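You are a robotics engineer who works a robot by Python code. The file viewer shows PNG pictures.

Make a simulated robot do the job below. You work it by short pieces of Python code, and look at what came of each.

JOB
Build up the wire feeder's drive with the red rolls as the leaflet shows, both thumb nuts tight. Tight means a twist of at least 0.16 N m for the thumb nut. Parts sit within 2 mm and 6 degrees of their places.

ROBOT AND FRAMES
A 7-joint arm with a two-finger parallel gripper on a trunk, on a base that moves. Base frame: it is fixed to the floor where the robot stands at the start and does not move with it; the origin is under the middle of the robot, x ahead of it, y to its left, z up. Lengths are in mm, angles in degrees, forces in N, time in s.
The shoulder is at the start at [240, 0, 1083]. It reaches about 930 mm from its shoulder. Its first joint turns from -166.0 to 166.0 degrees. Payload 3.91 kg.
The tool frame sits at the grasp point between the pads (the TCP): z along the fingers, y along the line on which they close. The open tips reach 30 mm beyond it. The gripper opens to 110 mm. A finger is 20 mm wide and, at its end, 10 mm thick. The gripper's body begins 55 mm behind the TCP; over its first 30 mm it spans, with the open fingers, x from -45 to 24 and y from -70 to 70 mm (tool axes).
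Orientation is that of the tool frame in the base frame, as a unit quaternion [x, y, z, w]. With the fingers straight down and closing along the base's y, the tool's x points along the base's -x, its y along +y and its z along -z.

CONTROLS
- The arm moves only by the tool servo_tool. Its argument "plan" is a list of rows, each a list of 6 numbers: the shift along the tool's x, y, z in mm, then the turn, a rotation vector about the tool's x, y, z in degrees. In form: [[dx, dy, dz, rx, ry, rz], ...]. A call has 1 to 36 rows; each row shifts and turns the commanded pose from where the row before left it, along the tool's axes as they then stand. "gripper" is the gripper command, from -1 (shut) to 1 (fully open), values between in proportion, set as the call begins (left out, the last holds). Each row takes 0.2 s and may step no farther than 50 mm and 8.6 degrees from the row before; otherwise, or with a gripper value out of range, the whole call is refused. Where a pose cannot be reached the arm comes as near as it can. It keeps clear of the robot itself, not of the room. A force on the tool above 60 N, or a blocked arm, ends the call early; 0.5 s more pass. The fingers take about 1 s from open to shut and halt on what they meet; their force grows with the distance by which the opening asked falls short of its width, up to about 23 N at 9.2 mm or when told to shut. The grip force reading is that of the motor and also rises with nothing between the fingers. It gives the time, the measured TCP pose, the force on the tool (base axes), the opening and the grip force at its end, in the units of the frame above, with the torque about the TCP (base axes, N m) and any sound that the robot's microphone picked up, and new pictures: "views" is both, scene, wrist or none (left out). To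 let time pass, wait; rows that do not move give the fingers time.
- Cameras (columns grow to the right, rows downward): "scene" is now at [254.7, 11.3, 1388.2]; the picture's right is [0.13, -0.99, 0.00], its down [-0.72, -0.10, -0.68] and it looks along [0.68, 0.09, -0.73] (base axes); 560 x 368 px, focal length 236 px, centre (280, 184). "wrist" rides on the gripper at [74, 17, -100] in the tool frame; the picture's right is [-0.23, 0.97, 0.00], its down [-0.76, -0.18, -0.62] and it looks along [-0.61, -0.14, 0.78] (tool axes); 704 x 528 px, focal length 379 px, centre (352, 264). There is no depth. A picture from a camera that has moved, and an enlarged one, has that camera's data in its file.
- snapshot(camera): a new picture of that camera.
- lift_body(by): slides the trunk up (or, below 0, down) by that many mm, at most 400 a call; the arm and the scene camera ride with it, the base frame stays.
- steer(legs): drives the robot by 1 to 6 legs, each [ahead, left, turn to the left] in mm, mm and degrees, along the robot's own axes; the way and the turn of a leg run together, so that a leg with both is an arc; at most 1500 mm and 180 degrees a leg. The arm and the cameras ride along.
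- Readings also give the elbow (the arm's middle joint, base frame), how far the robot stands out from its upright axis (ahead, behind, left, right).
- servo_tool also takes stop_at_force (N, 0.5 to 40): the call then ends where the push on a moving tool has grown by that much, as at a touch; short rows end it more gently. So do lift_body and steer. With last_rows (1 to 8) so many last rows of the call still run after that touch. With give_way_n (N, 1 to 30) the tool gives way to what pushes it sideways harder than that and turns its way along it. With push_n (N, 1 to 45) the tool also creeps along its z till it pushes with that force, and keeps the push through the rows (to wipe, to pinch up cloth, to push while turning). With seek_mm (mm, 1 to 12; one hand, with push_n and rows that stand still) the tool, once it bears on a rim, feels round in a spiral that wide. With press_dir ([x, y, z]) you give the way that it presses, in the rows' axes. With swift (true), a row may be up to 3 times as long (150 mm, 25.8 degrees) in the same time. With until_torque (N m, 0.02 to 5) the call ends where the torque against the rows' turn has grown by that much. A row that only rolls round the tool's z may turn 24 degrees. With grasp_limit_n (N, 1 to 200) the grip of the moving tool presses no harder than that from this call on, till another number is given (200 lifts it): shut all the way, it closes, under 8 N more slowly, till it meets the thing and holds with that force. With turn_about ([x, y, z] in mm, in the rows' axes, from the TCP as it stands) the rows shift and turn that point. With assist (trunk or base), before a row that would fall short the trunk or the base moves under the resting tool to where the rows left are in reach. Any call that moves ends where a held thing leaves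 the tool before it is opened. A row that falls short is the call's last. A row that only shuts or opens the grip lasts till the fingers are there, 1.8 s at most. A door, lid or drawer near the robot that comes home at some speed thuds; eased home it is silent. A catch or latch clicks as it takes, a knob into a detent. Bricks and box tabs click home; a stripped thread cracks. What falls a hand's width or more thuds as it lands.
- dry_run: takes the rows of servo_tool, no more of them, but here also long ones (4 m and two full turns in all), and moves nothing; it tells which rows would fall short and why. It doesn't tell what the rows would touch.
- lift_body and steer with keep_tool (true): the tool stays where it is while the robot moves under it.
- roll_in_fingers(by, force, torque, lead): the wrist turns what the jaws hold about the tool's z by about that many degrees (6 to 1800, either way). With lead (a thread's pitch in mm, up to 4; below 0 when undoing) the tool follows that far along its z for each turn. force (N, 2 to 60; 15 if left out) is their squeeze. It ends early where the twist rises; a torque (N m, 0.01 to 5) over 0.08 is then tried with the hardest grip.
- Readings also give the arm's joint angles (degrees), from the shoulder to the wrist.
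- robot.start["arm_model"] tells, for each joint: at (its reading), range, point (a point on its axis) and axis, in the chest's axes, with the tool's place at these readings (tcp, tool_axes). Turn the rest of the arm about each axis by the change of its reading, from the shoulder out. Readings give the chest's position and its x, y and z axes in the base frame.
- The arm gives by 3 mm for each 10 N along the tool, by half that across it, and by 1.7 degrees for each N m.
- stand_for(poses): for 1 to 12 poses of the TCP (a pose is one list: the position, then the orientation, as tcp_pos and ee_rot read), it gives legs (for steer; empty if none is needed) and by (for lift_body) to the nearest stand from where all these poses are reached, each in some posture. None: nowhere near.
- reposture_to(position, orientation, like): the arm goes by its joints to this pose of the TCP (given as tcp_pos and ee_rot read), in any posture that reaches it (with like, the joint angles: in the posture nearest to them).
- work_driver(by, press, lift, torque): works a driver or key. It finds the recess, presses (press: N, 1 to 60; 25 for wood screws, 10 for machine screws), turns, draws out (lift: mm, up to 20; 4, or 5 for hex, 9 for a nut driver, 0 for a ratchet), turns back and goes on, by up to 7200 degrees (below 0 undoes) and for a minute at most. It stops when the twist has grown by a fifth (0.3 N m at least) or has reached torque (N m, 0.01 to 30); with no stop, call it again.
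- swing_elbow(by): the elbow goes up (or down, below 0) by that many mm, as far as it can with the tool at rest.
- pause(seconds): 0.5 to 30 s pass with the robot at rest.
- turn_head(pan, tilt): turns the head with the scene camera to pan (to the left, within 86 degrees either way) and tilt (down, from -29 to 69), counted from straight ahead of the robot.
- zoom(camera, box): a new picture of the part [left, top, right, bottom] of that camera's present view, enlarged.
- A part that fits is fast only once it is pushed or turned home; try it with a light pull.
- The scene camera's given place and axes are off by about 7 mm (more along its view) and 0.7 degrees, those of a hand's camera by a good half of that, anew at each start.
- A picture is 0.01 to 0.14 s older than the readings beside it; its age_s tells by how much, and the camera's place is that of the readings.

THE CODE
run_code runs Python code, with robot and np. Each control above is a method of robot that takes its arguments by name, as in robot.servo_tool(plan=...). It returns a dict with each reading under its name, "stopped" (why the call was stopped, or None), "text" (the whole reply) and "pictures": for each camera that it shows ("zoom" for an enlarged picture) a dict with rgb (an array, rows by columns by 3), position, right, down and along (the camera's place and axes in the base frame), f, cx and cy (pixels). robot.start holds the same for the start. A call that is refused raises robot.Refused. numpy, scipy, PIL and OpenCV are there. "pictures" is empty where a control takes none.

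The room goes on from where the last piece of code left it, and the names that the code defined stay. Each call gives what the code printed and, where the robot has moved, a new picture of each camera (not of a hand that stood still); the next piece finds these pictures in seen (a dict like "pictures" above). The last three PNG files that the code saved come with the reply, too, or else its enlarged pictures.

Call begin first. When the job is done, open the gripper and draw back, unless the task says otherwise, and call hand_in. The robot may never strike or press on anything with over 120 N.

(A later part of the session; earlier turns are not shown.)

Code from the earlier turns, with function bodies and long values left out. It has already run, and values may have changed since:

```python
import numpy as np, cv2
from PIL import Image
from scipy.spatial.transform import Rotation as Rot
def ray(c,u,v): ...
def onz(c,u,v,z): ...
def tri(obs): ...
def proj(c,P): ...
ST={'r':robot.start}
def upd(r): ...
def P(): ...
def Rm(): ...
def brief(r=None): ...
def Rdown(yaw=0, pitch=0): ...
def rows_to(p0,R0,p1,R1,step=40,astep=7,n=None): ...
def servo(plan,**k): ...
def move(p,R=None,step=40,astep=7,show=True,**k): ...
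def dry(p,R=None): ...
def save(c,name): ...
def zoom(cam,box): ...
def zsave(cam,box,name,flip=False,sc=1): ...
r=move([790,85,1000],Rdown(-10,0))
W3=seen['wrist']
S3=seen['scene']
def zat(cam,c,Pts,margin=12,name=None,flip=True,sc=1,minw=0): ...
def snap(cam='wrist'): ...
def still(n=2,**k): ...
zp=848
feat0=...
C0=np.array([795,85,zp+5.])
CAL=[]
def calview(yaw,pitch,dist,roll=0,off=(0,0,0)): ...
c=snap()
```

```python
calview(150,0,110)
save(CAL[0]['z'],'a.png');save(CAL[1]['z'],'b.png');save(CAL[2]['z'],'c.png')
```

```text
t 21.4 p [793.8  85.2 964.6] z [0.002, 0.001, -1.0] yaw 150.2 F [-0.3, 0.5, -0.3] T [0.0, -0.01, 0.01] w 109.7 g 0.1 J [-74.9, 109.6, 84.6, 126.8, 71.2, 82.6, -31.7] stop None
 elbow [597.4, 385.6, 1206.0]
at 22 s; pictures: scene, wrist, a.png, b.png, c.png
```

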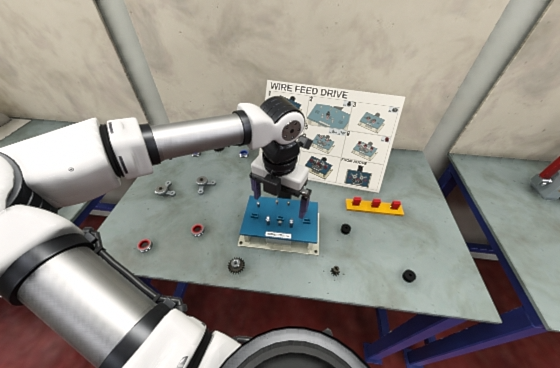

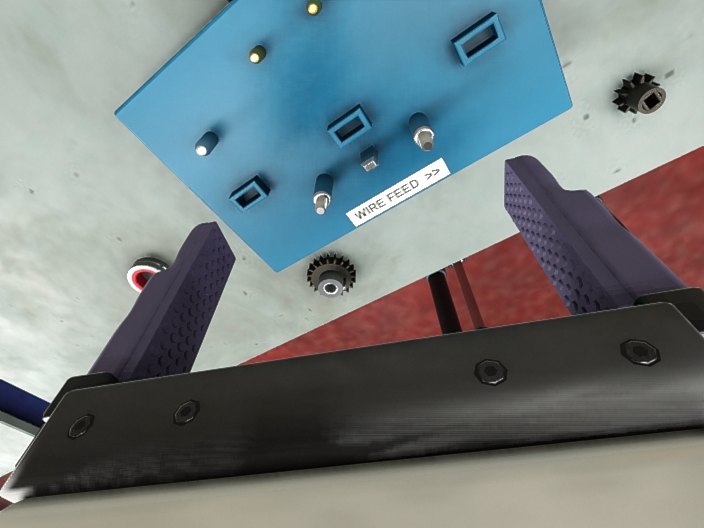

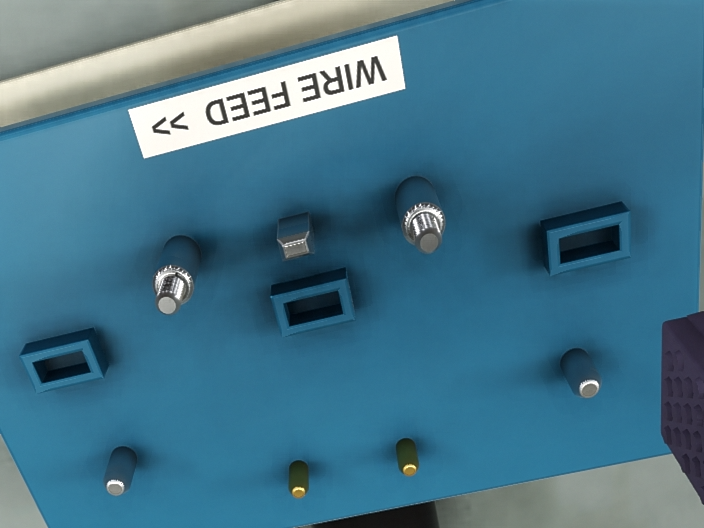

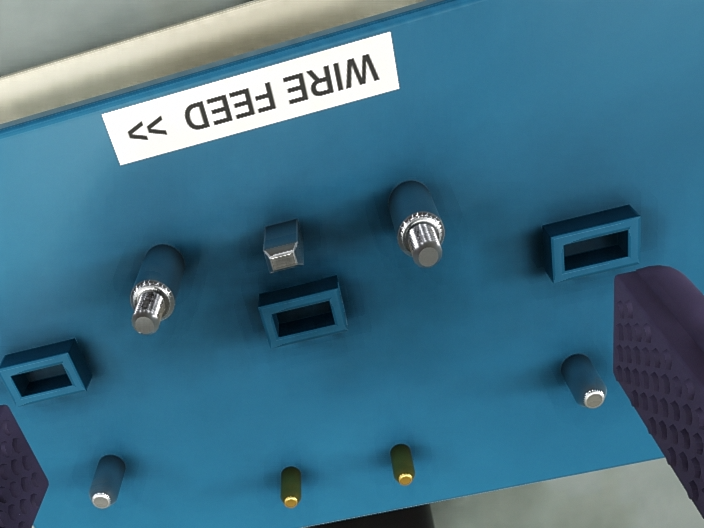

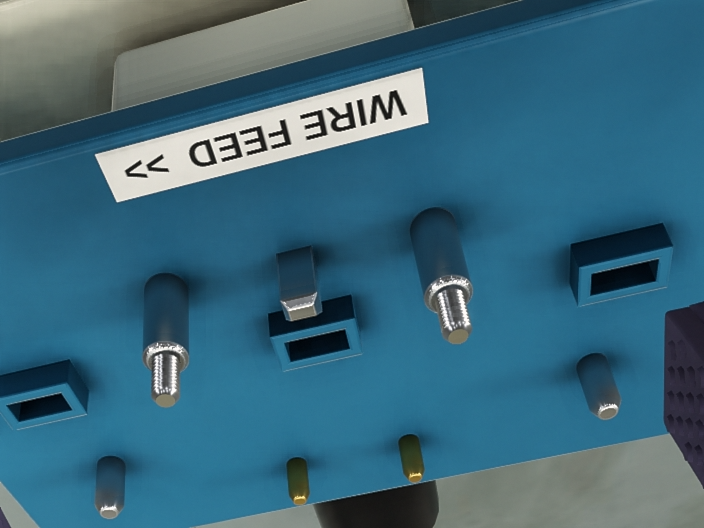

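```python
save(CAL[6]['z'],'a.png')
for v in CAL:
    z=v['z'];f=v['full'];print(z['f'],z['cx'],z['cy'],z['position'],np.array(z['along'])-f['along'],z['rgb'].shape)
print(ST['r']['text'])
```

```text
916.3 292.7 573.7 [ 718.7  116.4 1099.7] [0. 0. 0.] (528, 704, 3)
796.8 293.1 494.3 [ 725.8  114.3 1051.8] [0. 0. 0.] (528, 704, 3)
907.0 299.3 560.9 [ 659.5  124.9 1027. ] [0. 0. 0.] (528, 704, 3)
722.0 269.1 482.3 [ 752.8  148.9 1064.8] [0. 0. 0.] (528, 704, 3)
754.7 428.7 492.1 [ 721.8   64.3 1062.7] [0. 0. 0.] (528, 704, 3)
718.7 438.3 501.0 [ 765.2   17.2 1063.3] [0. 0. 0.] (528, 704, 3)
625.9 423.1 436.3 [ 849.3   34.5 1063.4] [0. 0. 0.] (528, 704, 3)
time_s: 21.9
tcp_pos: [794.1, 85.2, 964.6]
ee_rot: [0.966, -0.258, 0.001, -0.001]
contact_force: [0.0, -0.2, 0.0]
mean force: [0.13, -0.18, 0.05]
ft_torque: [-0.03, 0.03, 0.0]
width: 109.7
grasp_force: 0.2
joint angles: [-74.9, 109.6, 84.6, 126.7, 71.2, 82.6, -31.6]
elbow: [591.5, 385.7, 1203.2]
joints allow a turn about the tool's z of: [210.0, -60.0]
trunk travel left (down, up): [-596.0, 87.0]
robot x, y, heading: [181.9, 136.4, -9.9]
stands out: [701.0, 340.0, 393.0, 340.0]
chest position: [320.1, 110.8, 1080.9]
chest axes: [[0.985, -0.1727, 0.0], [0.1727, 0.985, 0.0], [0.0, 0.0, 1.0]]
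head pan, tilt: [7.6, 46.8]
at 22 s; pictures: a.png
```

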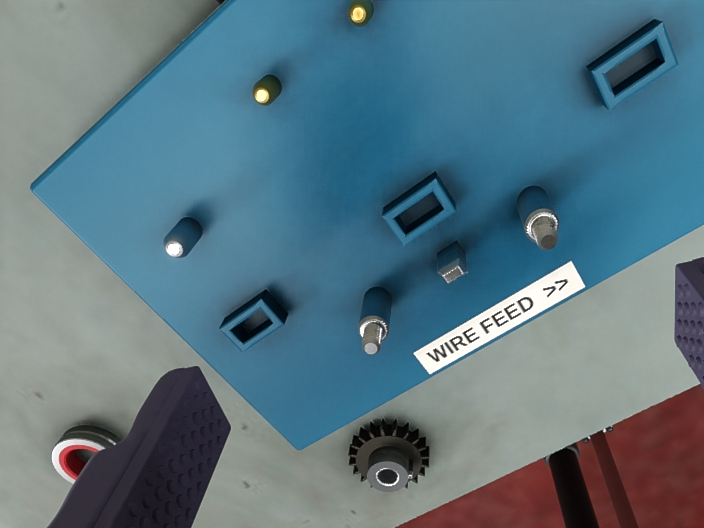

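```python
from scipy.optimize import least_squares
names=['l1','l2','l3','l4','shR','shL','pR','pL','bR','bL']
OB=[[(128.5,110),(398,36),(405.5,89),(143.5,158.5),(167,305),(429,242),(115,488),(589,388),(299,493),(409,471)],
[(102,114),(391,32),(398.5,89),(121,166),(145,325),(429,256),(101,501),(594,400),(291,503),(405,480)],
[(95,154),(422,68),(428.5,122.5),(116.5,202.5),(165,400),(458,336),(109,514),(608,412),(299,501),(415,478)],
[(88,250),(230,54),(264,84),(121,275),(180,377),(340,201),(250,513),(589,213),(390,442),(471,375)],
[(385,33),(618,162),(593,204),(365,81),(318,226),(553,337),(124,329),(554,504),(286,438),(386,477)],
[(583,100),(609,335),(572,342),(539,112),(445,180),(499,411),(167,52),(354,510),(204,280),(252,385)],
[(585,287),(430,375),(413,352),(571,262),(548,241),(371,348),None,(174,249),(358,14),(261,96)]]
def camR(c):
    M=np.array([c['right'],c['down'],c['along']],float).T
    U,_,Vt=np.linalg.svd(M);return U@Vt
def fix(c,d=None):
    d=HE if d is None else d
    M=camR(c);M2=M@Rot.from_rotvec(np.radians(d[3:6])).as_matrix()
    o=dict(c);o['position']=np.array(c['position'])+M@d[:3];o['right'],o['down'],o['along']=M2.T
    if len(d)>6:o['f']=c['f']*(1+d[6]/100)
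    return o
def res(x,nd=6):
    d=x[:nd];X=x[nd:].reshape(-1,3);out=[]
    for v,ob in zip(CAL,OB):
        c=fix(v['z'],d)
        for i,o in enumerate(ob):
            if o is not None: out+=list(proj(c,X[i])-o)
    return np.array(out+list(d[:3]/8)+list(d[3:6]/1.0))
for nd in (7,6):
    x0=np.r_[np.zeros(nd),np.array([feat0[n] for n in names]).ravel()]
    s=least_squares(res,x0,args=(nd,));print('HE',s.x[:nd],'rms',np.sqrt(np.mean(s.fun**2)),'start',)
    cov=np.linalg.inv(s.jac.T@s.jac)*np.mean(s.fun**2);print('sd',np.sqrt(np.diag(cov))[:nd+3])
HE=s.x[:6];FE=dict(zip(names,s.x[6:].reshape(-1,3)))
for k,v in FE.items():print(k,v)
print(s.fun[:120].reshape(6,10,2).mean(1),s.fun[:120].reshape(6,10,2).std(1))
print('shaft dir',np.degrees(np.arctan2(*(FE['shL']-FE['shR'])[[1,0]]))-90,np.linalg.norm(FE['shL']-FE['shR']))
print('pin dir',np.degrees(np.arctan2(*(FE['pL']-FE['pR'])[[1,0]]))-90,np.linalg.norm(FE['pL']-FE['pR']))
```

```text
HE [ 2.69 -3.58 -5.1  -0.38 -1.77  1.09  0.21] rms 2.0110620071775682 start
sd [1.28 1.13 3.39 0.29 0.53 0.7  1.1  0.89 0.83 0.72]
HE [ 2.69 -3.67 -4.89 -0.42 -1.77  1.08] rms 2.0113283829229265 start
sd [1.28 1.02 3.22 0.21 0.53 0.7  0.88 0.82 0.72]
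l1 [744.08  59.22 860.06]
l2 [756.6  123.52 860.55]
l3 [767.79 121.37 860.07]
l4 [755.18  56.93 860.36]
shR [780.17  53.7  893.62]
shL [791.99 115.   893.79]
pR [827.2    6.86 878.13]
pL [853.63 140.47 877.47]
bR [853.48  54.   874.43]
bL [859.93  86.82 874.39]
[[-0.54  2.02]
 [ 1.53  2.22]
 [ 0.54 -0.07]
 [-1.31 -4.44]
 [-2.88  0.1 ]
 [ 2.37 -0.83]] [[0.44 0.85]
 [0.89 0.93]
 [0.44 0.7 ]
 [0.54 1.44]
 [0.66 1.04]
 [1.13 0.57]]
shaft dir -10.910964759919267 62.43139695054264
pin dir -11.190006396825666 136.20169377481412
at 22 s; pictures: none, as the robot has not moved
```

```python
from scipy.ndimage import map_coordinates, gaussian_filter
def refine_quad(c,q,ch=0,w=4):
    im=np.asarray(c['rgb'])[...,ch].astype(float);q=np.array(q,float);L=[]
    for i in range(4):
        a,b=q[i],q[(i+1)%4];t=(b-a)/np.linalg.norm(b-a);n=np.array([-t[1],t[0]]);pts=[]
        for s_ in np.linspace(.12,.88,25):
            p=a+(b-a)*s_;k=np.arange(-w,w+.01,.25);xy=p+k[:,None]*n
            v=map_coordinates(im,[xy[:,1]-.5,xy[:,0]-.5],order=1);g=np.abs(np.diff(v));g=np.clip(g-.3*g.max(),0,None)
            pts.append(p+n*(g@(k[:-1]+.125))/g.sum())
        pts=np.array(pts);m=pts.mean(0);d=np.linalg.svd(pts-m)[2][0];L.append((m,d))
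    out=[]
    for i in range(4):
        (m1,d1),(m2,d2)=L[i-1],L[i];s_=np.linalg.solve(np.array([d1,-d2]).T,m2-m1);out.append(m1+d1*s_[0])
    return np.array(out)
for v,ob in zip(CAL,OB):
    q=refine_quad(v['z'],ob[:4],w=3);print((q-ob[:4]).ravel());ob[:4]=[tuple(a) for a in q]
def pert(c,tcp,e):
    # e: shift (mm), rotation (deg) about the TCP, base axes
    Rr=Rot.from_rotvec(np.radians(e[3:]));o=dict(c);tcp=np.array(tcp)
    o['position']=tcp+e[:3]+Rr.apply(np.array(c['position'])-tcp)
    for k in('right','down','along'):o[k]=Rr.apply(c[k])
    return o
def res2(x,sp,sr):
    d=x[:6];X=x[6:36].reshape(-1,3);E=x[36:].reshape(-1,6);out=[]
    for v,ob,e in zip(CAL,OB,E):
        c=pert(fix(v['z'],d),v['r']['tcp_pos'],e)
        for i,o in enumerate(ob):
            if o is not None: out+=list((proj(c,X[i])-o)/(.25 if i<4 else .6))
    return np.array(out+list(d[:3]/2.5)+list(d[3:6]/.3)+list((E[:,:3]/sp).ravel())+list((E[:,3:]/sr).ravel()))
for sp,sr in((.3,.15),(.5,.25),(1,.1)):
    x0=np.r_[np.zeros(6),np.array([FE[n] for n in names]).ravel(),np.zeros(6*len(CAL))]
    s=least_squares(res2,x0,args=(sp,sr));cov=np.linalg.inv(s.jac.T@s.jac)
    print(sp,sr,'HE',s.x[:6],'sd',np.sqrt(np.diag(cov))[:6],'chi img',np.sum(s.fun[:138]**2),'prior',np.sum(s.fun[138:]**2))
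    print(s.x[36:].reshape(-1,6))
    print(s.x[6:36].reshape(-1,3)[[0,1,4,5,6,7]])
```

```text
[-0.65 -0.14 -0.59 -0.8   0.07 -0.26  0.33  0.16]
[-0.87  0.28 -0.35 -0.67  1.08 -0.3  -0.65 -0.41]
[-0.51  0.49  0.19 -0.46  0.22  0.23  0.39  0.05]
[-0.71  0.13 -0.35 -0.81  0.68  2.96 -0.73  0.06]
[-1.16 -0.52  0.49  1.27  0.43  0.32 -0.35  0.88]
[ 0.92 -0.38  0.68 -0.22  0.4   0.93 -0.06 -0.22]
[ 0.64 -0.2  -0.03 -0.08 -0.04  1.09  0.4  -1.29]
0.3 0.15 HE [-1.32 -1.79 -0.11  0.39 -0.28 -0.09] sd [0.46 0.8  1.52 0.1  0.18 0.2 ] chi img 43.25822801163455 prior 38.912627974196766
[[ 0.34 -0.47  0.04 -0.12 -0.13 -0.01]
 [ 0.48  0.2  -0.13  0.08 -0.14  0.04]
 [ 0.01  0.02  0.19  0.03 -0.01 -0.01]
 [-0.6   0.68 -0.55  0.15  0.15 -0.09]
 [ 0.3  -0.4  -0.1  -0.19  0.02  0.02]
 [-0.53 -0.02  0.13 -0.    0.08  0.08]
 [-0.   -0.01  0.41 -0.03 -0.02 -0.04]]
[[745.9   58.14 860.85]
 [756.27 121.79 860.88]
 [781.51  54.13 894.09]
 [791.32 114.26 893.99]
 [829.16   9.65 877.46]
 [850.9  141.34 877.12]]
0.5 0.25 HE [-1.38 -1.61 -0.31  0.38 -0.25 -0.11] sd [0.53 1.02 1.88 0.13 0.2  0.22] chi img 38.67975030809897 prior 18.829162191464203
[[ 0.37 -0.59  0.04 -0.07 -0.09  0.  ]
 [ 0.48  0.22 -0.16  0.08 -0.11  0.04]
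 [ 0.06 -0.01  0.21  0.05  0.01 -0.01]
 [-0.66  0.83 -0.63  0.09  0.14 -0.09]
 [ 0.37 -0.4  -0.12 -0.21  0.07  0.02]
 [-0.62 -0.05  0.14 -0.01  0.01  0.07]
 [ 0.    0.    0.52 -0.03 -0.09 -0.05]]
[[745.93  58.13 861.05]
 [756.27 121.81 861.09]
 [781.53  54.14 894.34]
 [791.31 114.29 894.23]
 [829.23   9.68 877.65]
 [850.91 141.42 877.35]]
1 0.1 HE [-1.27 -1.23 -0.39  0.43 -0.28 -0.09] sd [0.62 1.37 2.2  0.09 0.17 0.2 ] chi img 38.965697706001734 prior 11.20084940341177
[[ 0.5  -0.74 -0.   -0.   -0.03  0.01]
 [ 0.52  0.32 -0.17  0.03 -0.05  0.03]
 [ 0.2   0.02  0.26  0.03  0.01 -0.01]
 [-0.88  0.98 -0.66 -0.    0.05 -0.08]
 [ 0.29 -0.59 -0.16 -0.07  0.04  0.04]
 [-0.69 -0.03  0.16  0.02 -0.01  0.06]
 [ 0.07  0.03  0.57 -0.01 -0.02 -0.04]]
[[745.92  58.25 861.64]
 [756.28 121.83 861.67]
 [781.48  54.25 894.85]
 [791.28 114.3  894.75]
 [829.06   9.83 878.14]
 [850.79 141.35 877.84]]
at 22 s; pictures: none, as the robot has not moved
```

```python
x0=np.r_[np.zeros(6),np.array([FE[n] for n in names]).ravel(),np.zeros(6*len(CAL))]
s=least_squares(res2,x0,args=(.5,.13));HE=s.x[:6].copy();FE=dict(zip(names,s.x[6:36].reshape(-1,3)));EV=s.x[36:].reshape(-1,6)
CC=[pert(fix(v['z']),v['r']['tcp_pos'],e) for v,e in zip(CAL,EV)]
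zp=np.mean([FE[k][2] for k in names[:4]])
D0=(FE['shL']+FE['shR'])/2;D0[2]=zp
yawD=np.mean([np.degrees(np.arctan2(*(FE[a]-FE[b])[[1,0]]))-90 for a,b in(('shL','shR'),('pL','pR'),('pL','pR'),('l2','l1'),('l3','l4'))])
RD=Rot.from_euler('z',yawD,degrees=True)
def toD(p): return RD.inv().apply(np.array(p,float)-D0)
def frD(q): return D0+RD.apply(np.array(q,float))
print(HE,D0,yawD)
FD={k:toD(v) for k,v in FE.items()}
for k,v in FD.items():print(k,v)
def ortho(c,ce,half,yaw=0,px=400,grid=5,lab=None,gain=1,gam=1):
    # top view, up = +x (turned by yaw), left = +y
    k=(np.arange(px)+.5)/px*2*half-half
    A,B=np.meshgrid(k,k)
    Rz=Rot.from_euler('z',yaw,degrees=True)
    Pw=np.array(ce)+Rz.apply(np.stack([-B.ravel(),-A.ravel(),0*A.ravel()],1))
    uv=proj(c,Pw).reshape(px,px,2).astype(np.float32)-.5
    im=cv2.remap(np.asarray(c['rgb']).astype(np.uint8),uv[...,0],uv[...,1],cv2.INTER_CUBIC)
    im=np.clip((im/255.)**gam*255*gain,0,255).astype(np.uint8)
    if grid:
        ov=im.copy()
        for g in np.arange(-int(half//grid),int(half//grid)+1)*grid:
            q=int(round((g+half)/2/half*px-.5));col=(255,255,0) if g==0 else (0,255,0)
            cv2.line(ov,(q,0),(q,px),col,1);cv2.line(ov,(0,q),(px,q),col,1)
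        im=cv2.addWeighted(ov,.35,im,.65,0)
    if lab: cv2.putText(im,lab,(4,14),cv2.FONT_HERSHEY_SIMPLEX,.5,(255,255,255),1)
    return im
def tile(ims,name,n=3):
    while len(ims)%n: ims=ims+[ims[0]*0]
    Image.fromarray(np.vstack([np.hstack(ims[i:i+n]) for i in range(0,len(ims),n)])).save(name)
ms,e=tri([(CC[0],296,251),(CC[1],285,262),(CC[2],302,313),(CC[3],256,269),(CC[4],440,258),(CC[5],476,281),(CC[6],453,273)]);print('motor top',toD(ms),e)
so,e=tri([(CC[0],315,308),(CC[1],305,318),(CC[2],317,346),(CC[3],306,298),(CC[4],408,307),(CC[5],404,285),(CC[6],419,212)]);print('socket mid',toD(so),e)
tile([ortho(CC[i],ms,10,yawD,330,2) for i in (0,1,3,4,5,6)],'a.png')
tile([ortho(CC[i],so,15,yawD,330,5) for i in (0,1,3,4,5,6)],'b.png')
```

```text
[-1.32 -1.57 -0.29  0.41 -0.27 -0.09] [786.39  84.23 861.02] -9.306460682203598
l1 [-35.77 -32.27   0.04]
l2 [-35.83  32.24   0.08]
l3 [-24.59  32.27  -0.1 ]
l4 [-24.56 -32.27  -0.02]
shR [  0.02 -30.47  33.3 ]
shL [-0.02 30.47 33.2 ]
pR [ 54.25 -66.65  16.61]
pL [54.4  66.85 16.29]
bR [ 70.35 -16.33  13.16]
bL [70.36 16.43 13.21]
motor top [ 0.05  0.02 16.66] [0.41, 0.38, 0.13, 0.31, 0.14, 1.02, 0.41]
socket mid [19.24  0.08  7.03] [0.35, 0.33, 0.41, 0.4, 0.27, 0.05, 0.3]
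at 22 s; pictures: a.png, b.png
```

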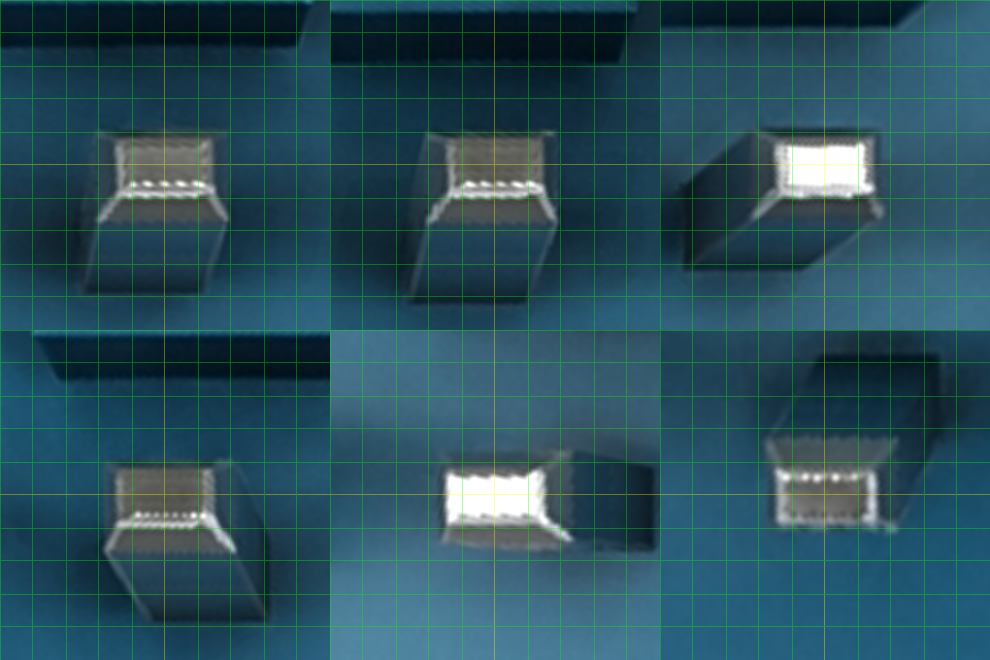

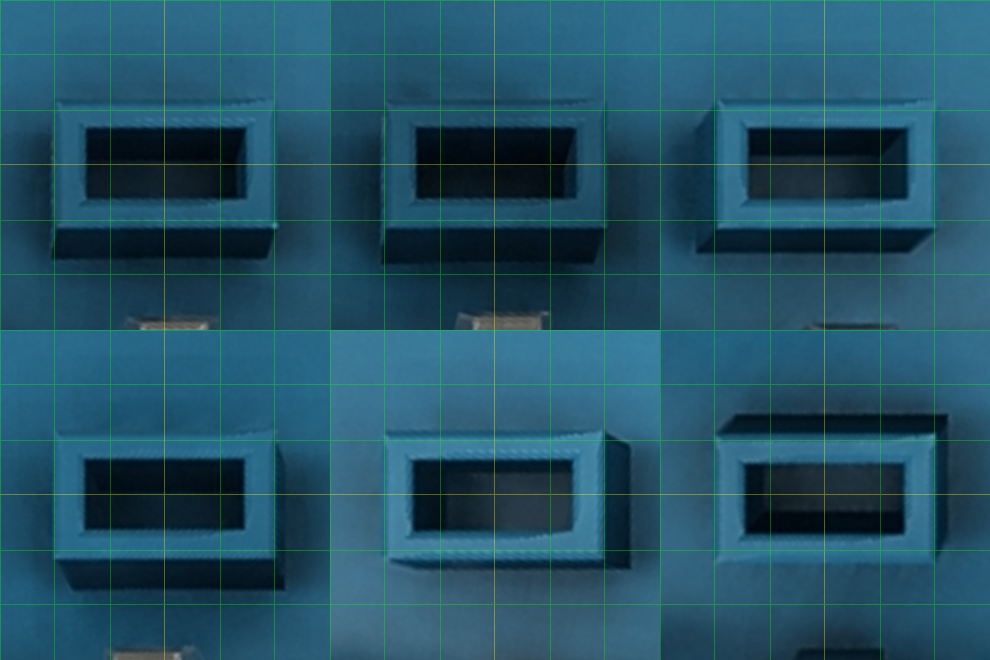

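```python
def look(target,yaw,dist=90,pitch=0,half=22,name=None,pre=None):
    R=Rdown(yaw,pitch);p=np.array(target,float)-R.apply([0,0,dist])
    d=robot.dry_run(plan=rows_to(P(),Rm(),p,R,49,8.5))
    if 'every row' not in d['text']: print('skip',yaw,pitch,d['text']);return
    r=move(p,R);still(2)
    c=snap();t=np.array(target,float)
    z=zat('wrist',fix(c),[t+[a,b,0] for a in(-half,half) for b in(-half,half)],2,minw=117)
    if name: save(z,name)
    return fix(z)
move([780,60,1000],Rdown(60))
pp=tri([(fix(W3),88,30),(fix(CAL[6]['full']),652,101)]);print(pp)
pp=pp[0]
PV=[look(pp,60,75,name='a.png'),look(pp,-10,75,name='b.png')]
```

```text
t 25.0 p [780.7  59.9 999. ] z [-0.001, -0.005, -1.0] yaw 59.9 F [0.0, 0.2, 0.1] T [0.0, 0.02, -0.01] w 109.7 g 0.1 J [-70.5, 101.2, 74.4, 127.3, 71.5, 95.2, 51.0] stop None
(array([680.09, -53.58, 819.05]), [0.23, 0.23])
t 26.5 p [681.3 -54.5 894.1] z [-0.001, 0.006, -1.0] yaw 60.0 F [-0.6, 0.0, 0.0] T [-0.02, -0.02, -0.01] w 109.7 g 0.1 J [-51.4, 98.1, 90.1, 142.0, 85.0, 84.0, 19.6] stop None
t 29.6 p [678.5 -53.  894.2] z [0.002, -0.0, -1.0] yaw -9.8 F [1.1, 0.8, 0.2] T [-0.01, -0.03, -0.01] w 109.7 g 0.0 J [-52.1, 96.2, 87.5, 142.5, 84.4, 86.6, 89.5] stop None
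at 30 s; pictures: scene, wrist, a.png, b.png
```

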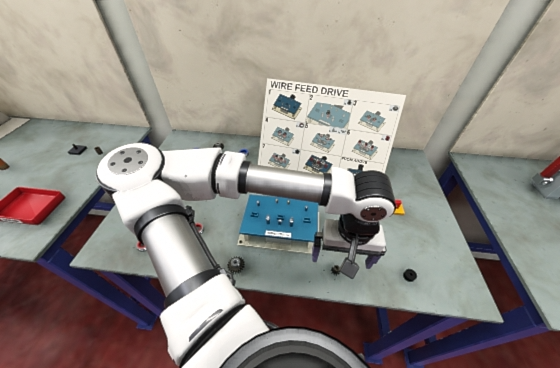

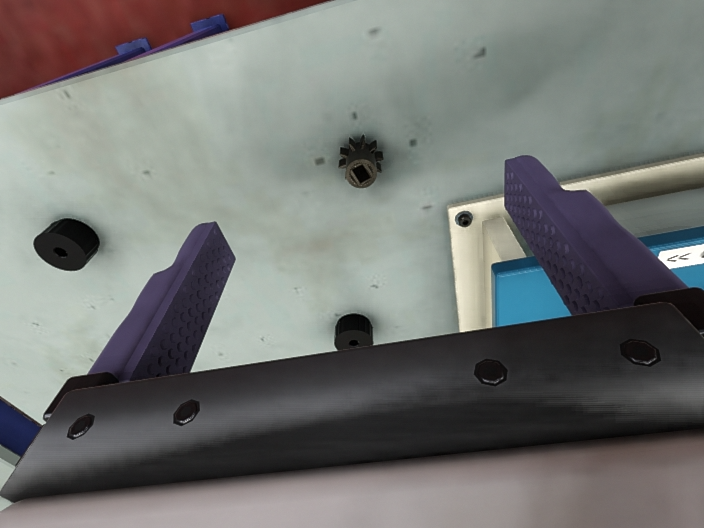

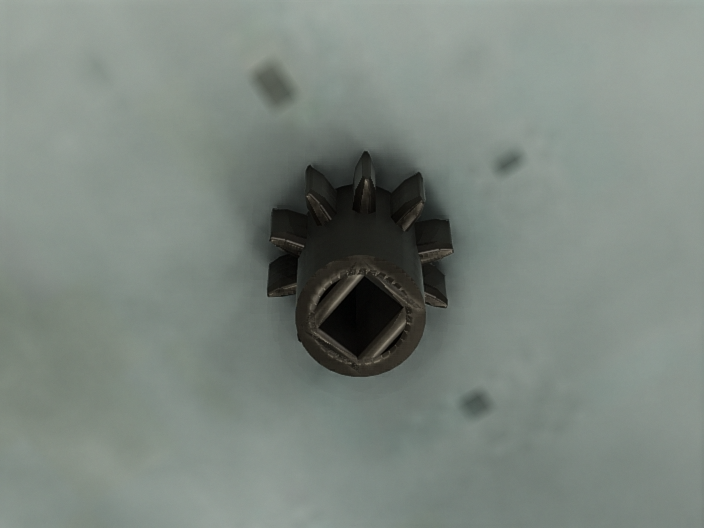

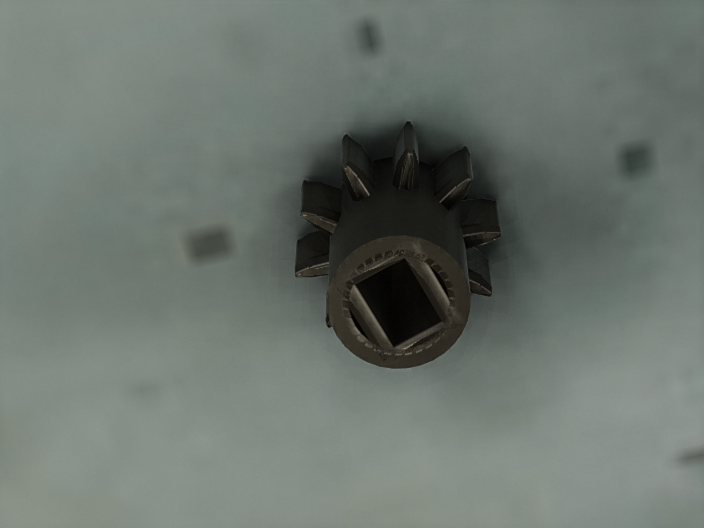

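```python
pt,e=tri([(PV[0],360.5,316),(PV[1],399,302)]);print('top',pt,e)
print('spot',tri([(PV[0],273,83),(PV[1],209,244)]),tri([(PV[0],476,404),(PV[1],636,159)]))
print('tooth bottom',tri([(PV[0],366,151),(PV[1],303,180)]))
tile([ortho(c,pt,15,0,500,2,gam=.6) for c in PV],'a.png',2)
```

```text
top [682.16 -50.48 819.24] [0.6, 0.6]
spot (array([676.25, -72.15, 796.96]), [0.61, 0.61]) (array([686.06, -22.32, 797.09]), [0.55, 0.55])
tooth bottom (array([673.4 , -58.56, 797.45]), [0.51, 0.51])
at 30 s; pictures: a.png
```

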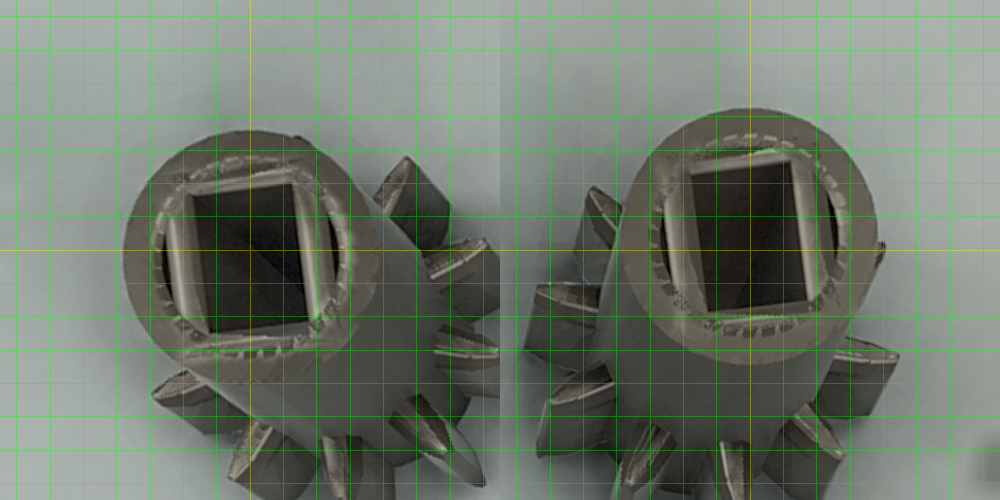

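```python
def G(w): return float(np.clip(w/55-1,-1,1))
def gray(c): return cv2.cvtColor(np.asarray(c['rgb']).astype(np.uint8),cv2.COLOR_RGB2GRAY).astype(np.float32)
box=[300,110,417,198]
ref=zoom('wrist',box);g0=gray(ref)[110:380,280:520]
p0=P();R0=Rm()
def shiftpx(c):
    m=cv2.matchTemplate(gray(c),g0,cv2.TM_CCOEFF_NORMED);_,mx,_,l=cv2.minMaxLoc(m);x,y=l
    fx=lambda a,b,c_:(a-c_)/(2*(a-2*b+c_))
    return np.array([x+fx(*m[y,x-1:x+2]),y+fx(*m[y-1:y+2,x])]),mx
ref=zoom('wrist',box)
u0=None
cum=np.zeros(3)
g0=gray(ref)[150:420,240:520];u0,_=shiftpx(ref);q0=onz(fix(ref),380,285,812)
for d in ([0,0,0],[0,.5,0],[0,.5,0],[0,.5,0],[0,-.5,0],[0,-1,0],[.5,0,0],[.5,0,0],[-1,0,0],[0,0,0]):
    servo([list(map(float,d))+[0,0,0]]+[[0]*6]*2);cum+=d
    c=zoom('wrist',box);u,mx=shiftpx(c)
    q=onz(fix(ref),*(np.array([380,285])+u-u0),812)
    print(cum,'read',R0.inv().apply(P()-p0),np.degrees((R0.inv()*Rm()).as_rotvec()),'seen',R0.inv().apply(q0-q),round(mx,3),ST['r']['time_s'])
```

```text
[0. 0. 0.] read [-0.1   0.02  0.  ] [0. 0. 0.] seen [-0.07  0.05  0.  ] 0.989 30.8
[0.  0.5 0. ] read [0.58 1.62 0.7 ] [0. 0. 0.] seen [0.1  1.07 0.  ] 0.988 31.5
[0. 1. 0.] read [-0.06  2.04  0.5 ] [0. 0. 0.] seen [0.25 2.11 0.  ] 0.984 32.2
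[0.  1.5 0. ] read [1.26 1.41 1.2 ] [0. 0. 0.] seen [0.79 2.17 0.  ] 0.978 32.9
[0. 1. 0.] read [1.26 1.41 1.1 ] [0. 0. 0.] seen [0.72 2.17 0.  ] 0.979 33.6
[0. 0. 0.] read [0.23 0.16 0.4 ] [0. 0. 0.] seen [ 0.45  0.69 -0.  ] 0.991 34.3
[0.5 0.  0. ] read [0.33 0.15 0.4 ] [0. 0. 0.] seen [ 0.48  0.73 -0.  ] 0.987 35.0
[1. 0. 0.] read [0.84 0.77 0.7 ] [0. 0. 0.] seen [ 1.51  0.57 -0.  ] 0.984 35.7
[0. 0. 0.] read [ 1.47 -0.25 -1.41] [0. 0. 0.] seen [-0.06  0.65  0.  ] 0.992 36.4
[0. 0. 0.] read [ 1.57 -0.26 -1.31] [0. 0. 0.] seen [0.09 0.62 0.  ] 0.989 37.1
at 37 s; pictures: scene, wrist, 093_zoom.png, 095_zoom.png, 097_zoom.png
```

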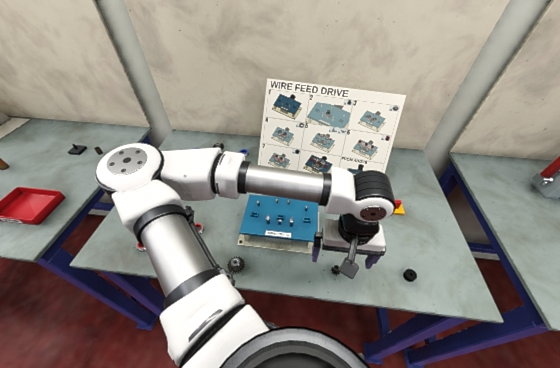

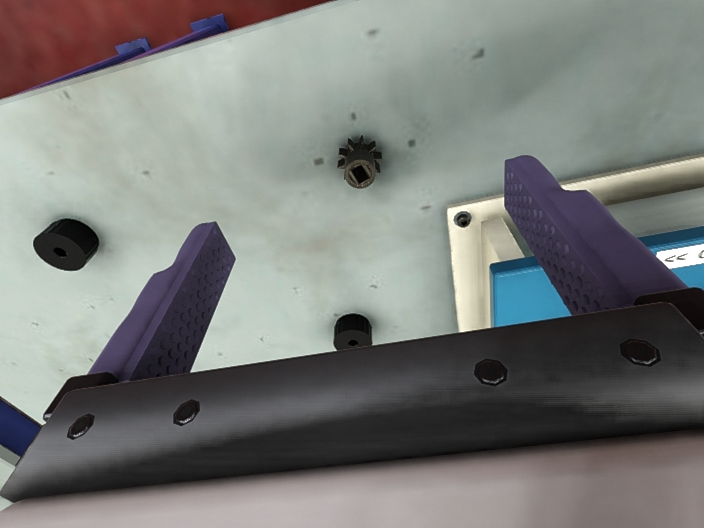

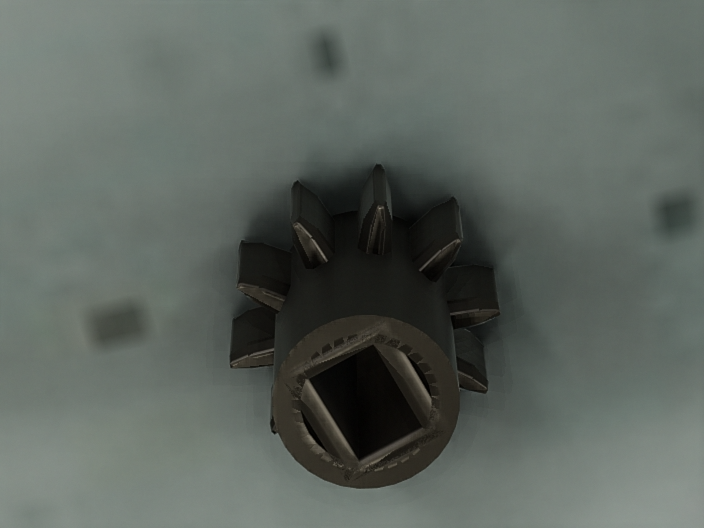

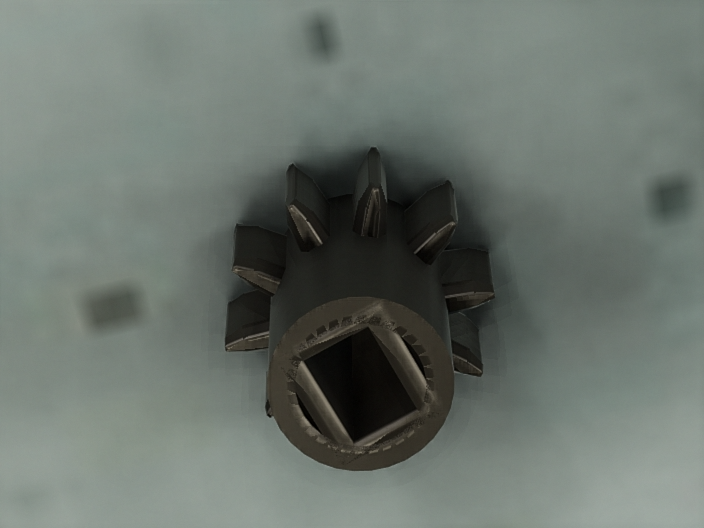

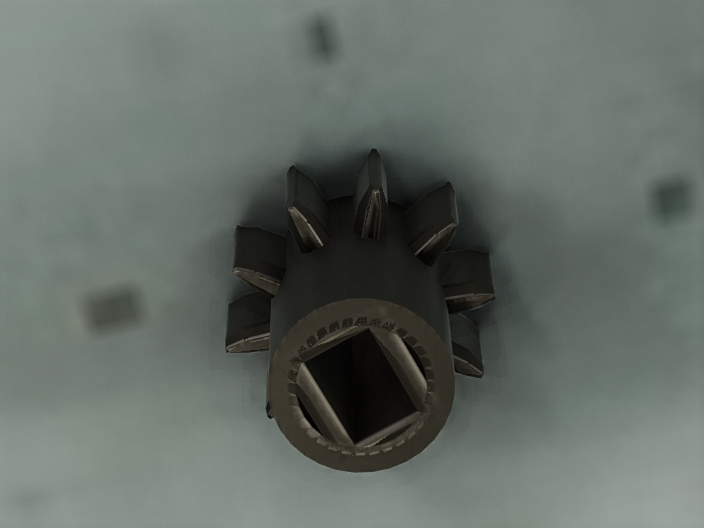

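```python
r=move([682,-50.5,894],Rdown(6.8))
r=servo([[0]*6]*2,gripper=-1);brief()
cf0=zsave('wrist',[270,120,446,252],'a.png')
r=servo([[0]*6]*2,gripper=G(36));brief()
cf1=zsave('wrist',[250,100,470,265],'b.png')
# camera in the tool frame
def toolcam(c,r=None):
    r=r or ST['r'];R=Rot.from_quat(r['ee_rot']).inv();o=dict(c)
    o['position']=R.apply(np.array(c['position'])-r['tcp_pos'])
    for k in('right','down','along'):o[k]=R.apply(c[k])
    return o
TCs=[toolcam(v['full'],v['r']) for v in CAL]
TC0={k:np.mean([t[k] for t in TCs],0) for k in('position','right','down','along')};print(TC0,np.std([t['position'] for t in TCs],0))
def tcam(c):
    o=dict(c);o.update(TC0);return fix(o)
print(tcam(cf0)['position'])
```

```text
t 38.2 p [683.7 -50.6 890.9] z [-0.002, 0.002, -1.0] yaw 6.5 F [0.5, -0.3, 0.2] T [-0.01, -0.01, 0.0] w 109.7 g 0.0 J [-52.8, 96.8, 88.1, 141.8, 84.1, 85.7, 74.7] stop None
t 40.2 p [683.7 -50.4 891.3] z [-0.002, 0.002, -1.0] yaw 6.5 F [0.5, 0.2, 0.2] T [-0.02, -0.01, -0.02] w 0.0 g 17.9 J [-52.9, 96.8, 88.1, 141.9, 84.1, 85.8, 74.7] stop None
t 41.2 p [683.7 -50.4 891.3] z [-0.002, 0.002, -1.0] yaw 6.5 F [0.2, 0.8, 0.1] T [-0.02, 0.03, -0.02] w 36.3 g 0.1 J [-52.9, 96.8, 88.1, 141.9, 84.1, 85.8, 74.7] stop None
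{'position': array([  73.8 ,   17.16, -100.21]), 'right': array([-0.23,  0.97, -0.  ]), 'down': array([-0.76, -0.18, -0.62]), 'along': array([-0.61, -0.14,  0.78])} [0.69 1.14 0.87]
[ 75.47  16.19 -99.47]
at 41 s; pictures: scene, wrist, a.png, b.png
```

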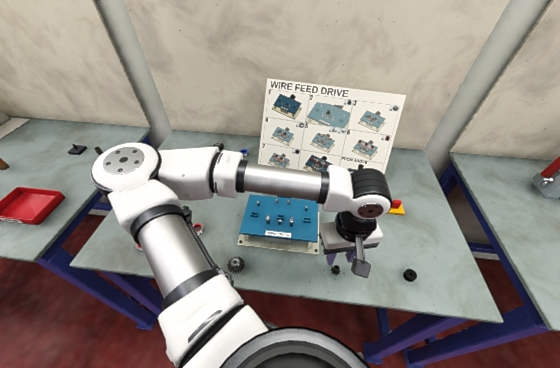

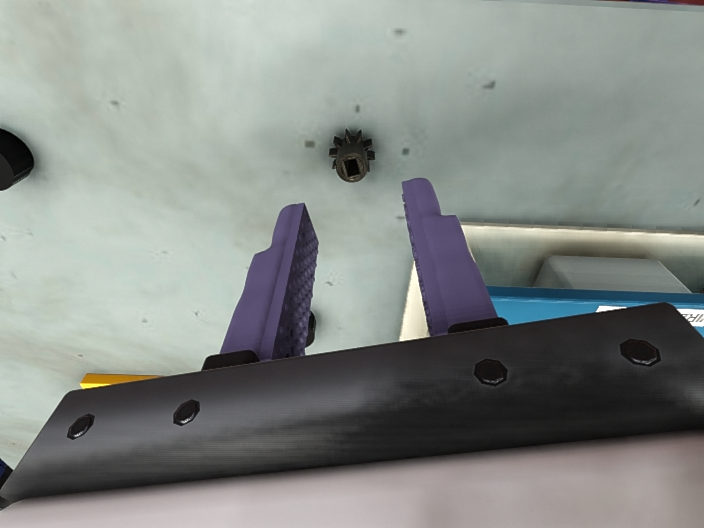

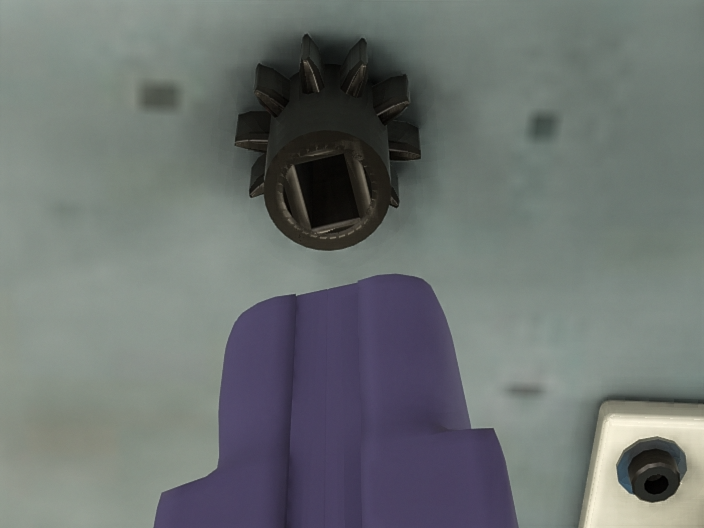

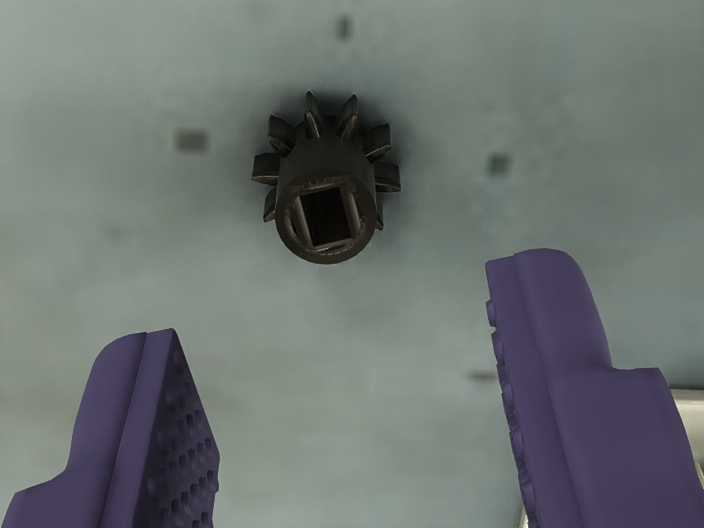

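```python
for c,pts in((cf0,[(328,288)]),(cf1,[(174,328),(220,460),(485,263)]),(W3,[(216,221.5),(236,257),(505,160)])):
    for u in pts: print(u,onz(tcam(c),*u,30))
def tript(): pass
# depth of the tips from the known opening
for z in (28,29,30,31,32):
    a=onz(tcam(cf1),174,328,z);b=onz(tcam(cf1),485,263,z);a2=onz(tcam(W3),216,221.5,z);b2=onz(tcam(W3),505,160,z);m=onz(tcam(cf1),220,460,z)
    print(z,b[1]-a[1],b2[1]-a2[1],(b[1]+a[1])/2,(a[0]+m[0])/2,a[0]-m[0])
```

```text
(328, 288) [10.38  0.28 30.  ]
(174, 328) [ 10.18 -18.64  30.  ]
(220, 460) [ -9.72 -18.7   30.  ]
(485, 263) [10.14 19.12 30.  ]
(216, 221.5) [ 10.   -55.71  30.  ]
(236, 257) [ -8.37 -55.26  30.  ]
(505, 160) [10.31 56.33 30.  ]
28 37.17536774525217 110.3086386327143 0.4891191679893936 1.3936770833521805 19.598626943176797
29 37.46701927841194 111.17404186956882 0.36593518822084015 0.8125342218594511 19.75238385111038
30 37.75867081157169 112.0394451064233 0.24275120845229559 0.23139136036675012 19.906140759043964
31 38.050322344731455 112.90484834327779 0.1195672286837457 -0.3497515011259509 20.05989766697752
32 38.34197387789121 113.77025158013225 -0.0036167510847988638 -0.930894362618659 20.213654574911118
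at 41 s; pictures: none, as the robot has not moved
```

```python
def circfit(c,ce,rad,tol=1.2,sign=0,arc=None,ch=None,freeR=True,dbg=False):
    # edge fit of a horizontal circle (plane z=ce[2]); sign=+1: brighter outside
    im=np.asarray(c['rgb']).astype(float)
    im=im.mean(2) if ch is None else im@np.array(ch,float)
    im=gaussian_filter(im,.8);ce=np.array(ce,float);r=rad
    an=np.radians(np.arange(0,360,3.) if arc is None else np.concatenate([np.arange(a,b,3.) for a,b in arc]))
    U=np.stack([np.cos(an),np.sin(an),0*an],1)
    for t in (tol,tol*.6,min(tol*.4,.5)):
        k=np.linspace(-t,t,41);Pw=ce+U[:,None,:]*(r+k)[None,:,None]
        uv=proj(c,Pw.reshape(-1,3));v=map_coordinates(im,[uv[:,1]-.5,uv[:,0]-.5],order=1,mode='nearest').reshape(len(an),-1)
        g=np.gradient(v,axis=1);g=np.abs(g) if sign==0 else g*sign
        j=g.argmax(1);w=np.clip(g.max(1),0,None);w=np.minimum(w/(np.percentile(w,70)+1e-9),1)*((j>0)&(j<40))
        E=(ce+U*(r+k[j])[:,None])[:,:2]
        f=lambda x:w*(np.linalg.norm(E-x[:2],axis=1)-(x[2] if freeR else rad))
        s=least_squares(f,np.r_[ce[:2],r],loss='cauchy',f_scale=.1);ce[:2]=s.x[:2];r=s.x[2] if freeR else rad
    inl=np.mean((np.abs(np.linalg.norm(E-ce[:2],axis=1)-r)<.15)&(w>.2))
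    return ce,round(float(r),2),round(float(inl),2)
def torth(c,z,half=20,px=500,grid=2,ce=(0,0),**k):
    # view in the tool frame, as from above: up = -x(tool), left = +y(tool)
    return ortho(tdown(c),[-ce[0],ce[1],-z],half,0,px,grid,**k)
def tdown(c):
    # camera in a hand frame H: x forward (= -x tool), y = y tool, z up (= -z tool)
    t=tcam(c);o=dict(t)
    for k in('position','right','down','along'):o[k]=np.array(t[k])*[-1,1,-1]
    return o
def hz(pts,margin=4,minw=117,name=None):
    # zoom on points given in the hand frame H
    full=dict(f=378.8,cx=352.,cy=264.)
    c=zat('wrist',tdown(full),pts,margin,minw=minw)
    if name: save(c,name)
    return c
def settle(p,R=None,tol=.7,n=2):
    R=Rm() if R is None else R
    for i in range(n):
        e=np.array(p)-P();a=np.degrees((Rm().inv()*R).magnitude())
        if np.linalg.norm(e)<tol and a<.4: break
        servo(rows_to(P(),Rm(),p,R)+[[0]*6]*2)
def go(p,R=None,step=40,astep=7,n=1,**k):
    R=Rm() if R is None else R
    r=move(p,R,step,astep,show=False,**k)
    if not r['stopped']:
        still(2);settle(p,R,1.0,n)
    brief();return ST['r']
def rel(dH,yaw=0,n=1,hold=2,**k):
    # shift in hand frame H (x fwd, y left, z up), turn about the vertical
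    row=[-dH[0]/n,dH[1]/n,-dH[2]/n,0,0,-yaw/n]
    return servo([[float(a) for a in row]]*n+[[0]*6]*hold,**k)
ZT=797
go([682.2,-50.5,840],Rdown(6.8),step=15,stop_at_force=5)
c=hz([[0,0,819-P()[2]]],name='a.png',minw=150)
print(circfit(tdown(c),[0,0,819.2-P()[2]],7.6,2,sign=1))
Image.fromarray(torth(c,P()[2]-819.2,15,gam=.6)).save('b.png')
```

```text
t 45.0 p [683.1 -51.1 840.2] z [0.004, 0.0, -1.0] yaw 6.5 F [-1.0, -0.8, -0.3] T [0.02, -0.01, -0.01] w 36.3 g 0.1 J [-51.6, 93.9, 97.6, 142.0, 93.9, 82.3, 73.2] stop None
(array([ -0.85,  -0.43, -21.  ]), 7.59, 0.27)
at 45 s; pictures: scene, wrist, a.png, b.png
```

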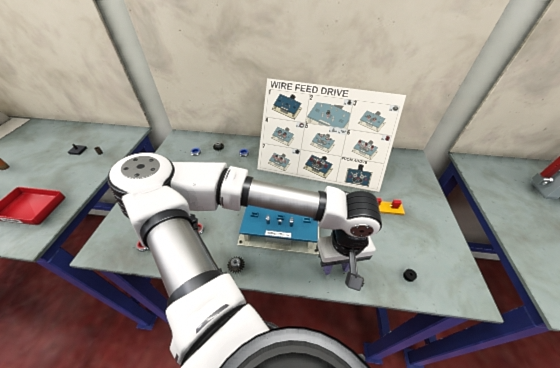

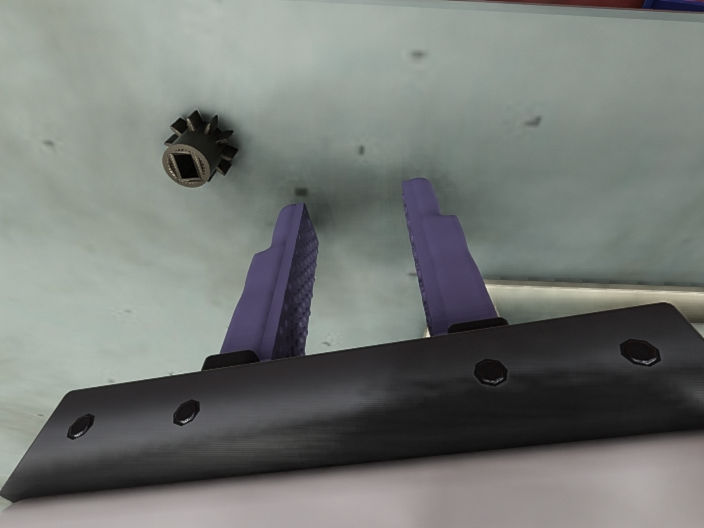

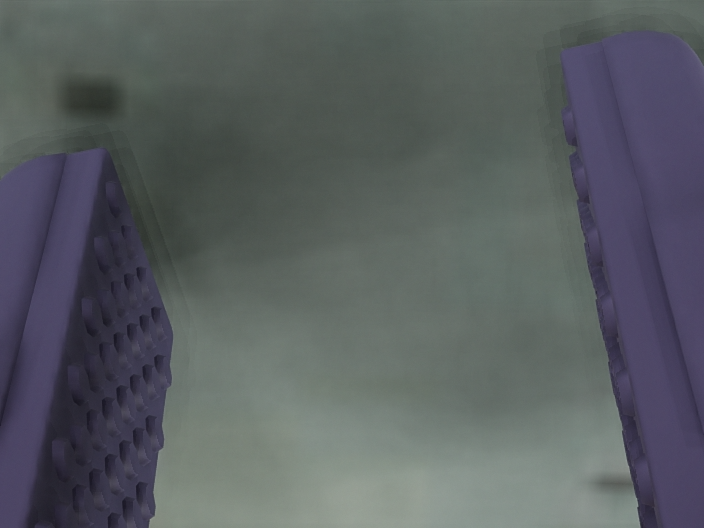

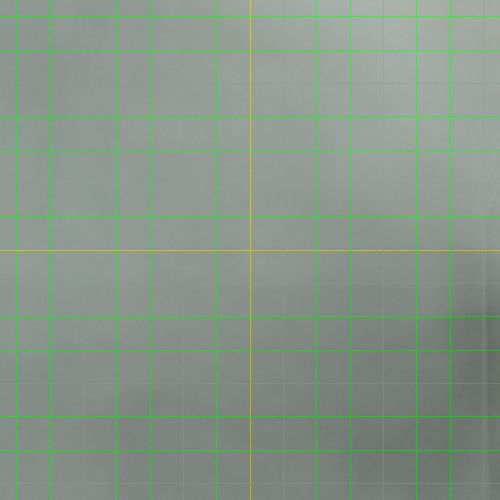

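```python
print(ST['r']['text'])
print('pinion now',onz(fix(seen['wrist']),185,165,819.2),'spot',onz(fix(seen['wrist']),301,191,797))
LOG=[]
def upd(r):
    if 'tcp_pos' in r: ST['r']=r;LOG.append({k:v for k,v in r.items() if k!='pictures'})
    return r
for i in range(4):
    rel([0,0,15],hold=1);brief()
print(ST['r']['elbow'])
```

```text
time_s: 45.0
tcp_pos: [683.1, -51.1, 840.2]
ee_rot: [-0.057, 0.998, 0.0, 0.002]
contact_force: [-1.0, -0.8, -0.3]
mean force: [0.41, -0.54, -0.09]
ft_torque: [0.02, -0.01, -0.01]
width: 36.3
grasp_force: 0.1
joint angles: [-51.6, 93.9, 97.6, 142.0, 93.9, 82.3, 73.2]
elbow: [713.3, 306.2, 1096.7]
joints allow a turn about the tool's z of: [100.0, -250.0]
trunk travel left (down, up): [-591.0, 92.0]
robot x, y, heading: [181.9, 136.4, -9.9]
stands out: [576.0, 340.0, 340.0, 340.0]
chest position: [321.9, 110.8, 1077.1]
chest axes: [[0.985, -0.1727, 0.0], [0.1727, 0.985, 0.0], [0.0, 0.0, 1.0]]
head pan, tilt: [7.6, 46.8]
pinion now [ 650.88 -105.68  819.2 ] spot [675.82 -74.05 797.  ]
t 45.6 p [681.2 -50.1 854.3] z [0.004, 0.0, -1.0] yaw 6.5 F [-0.7, 0.2, 0.2] T [0.04, 0.02, 0.0] w 36.3 g 0.0 J [-51.9, 95.0, 94.9, 142.5, 91.2, 83.1, 73.1] stop None
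t 46.2 p [681.4 -50.8 869.8] z [0.004, 0.0, -1.0] yaw 6.5 F [-0.5, 0.0, 0.2] T [0.01, -0.02, -0.01] w 36.3 g 0.1 J [-52.2, 96.0, 92.1, 142.5, 88.3, 84.0, 73.4] stop None
t 46.7 p [681.3 -49.6 885.5] z [0.006, -0.002, -1.0] yaw 6.5 F [0.0, 0.2, -0.4] T [-0.01, 0.02, 0.02] w 36.3 g 0.0 J [-52.5, 97.0, 89.4, 142.5, 85.6, 84.9, 73.7] stop None
t 47.4 p [680.7 -51.9 899.3] z [0.002, -0.002, -1.0] yaw 6.7 F [0.1, 0.5, -0.6] T [0.02, -0.04, 0.01] w 36.3 g 0.0 J [-52.8, 97.9, 86.7, 142.2, 82.8, 85.8, 74.1] stop None
[707.5, 310.7, 1126.4]
at 47 s; pictures: scene, wrist
```

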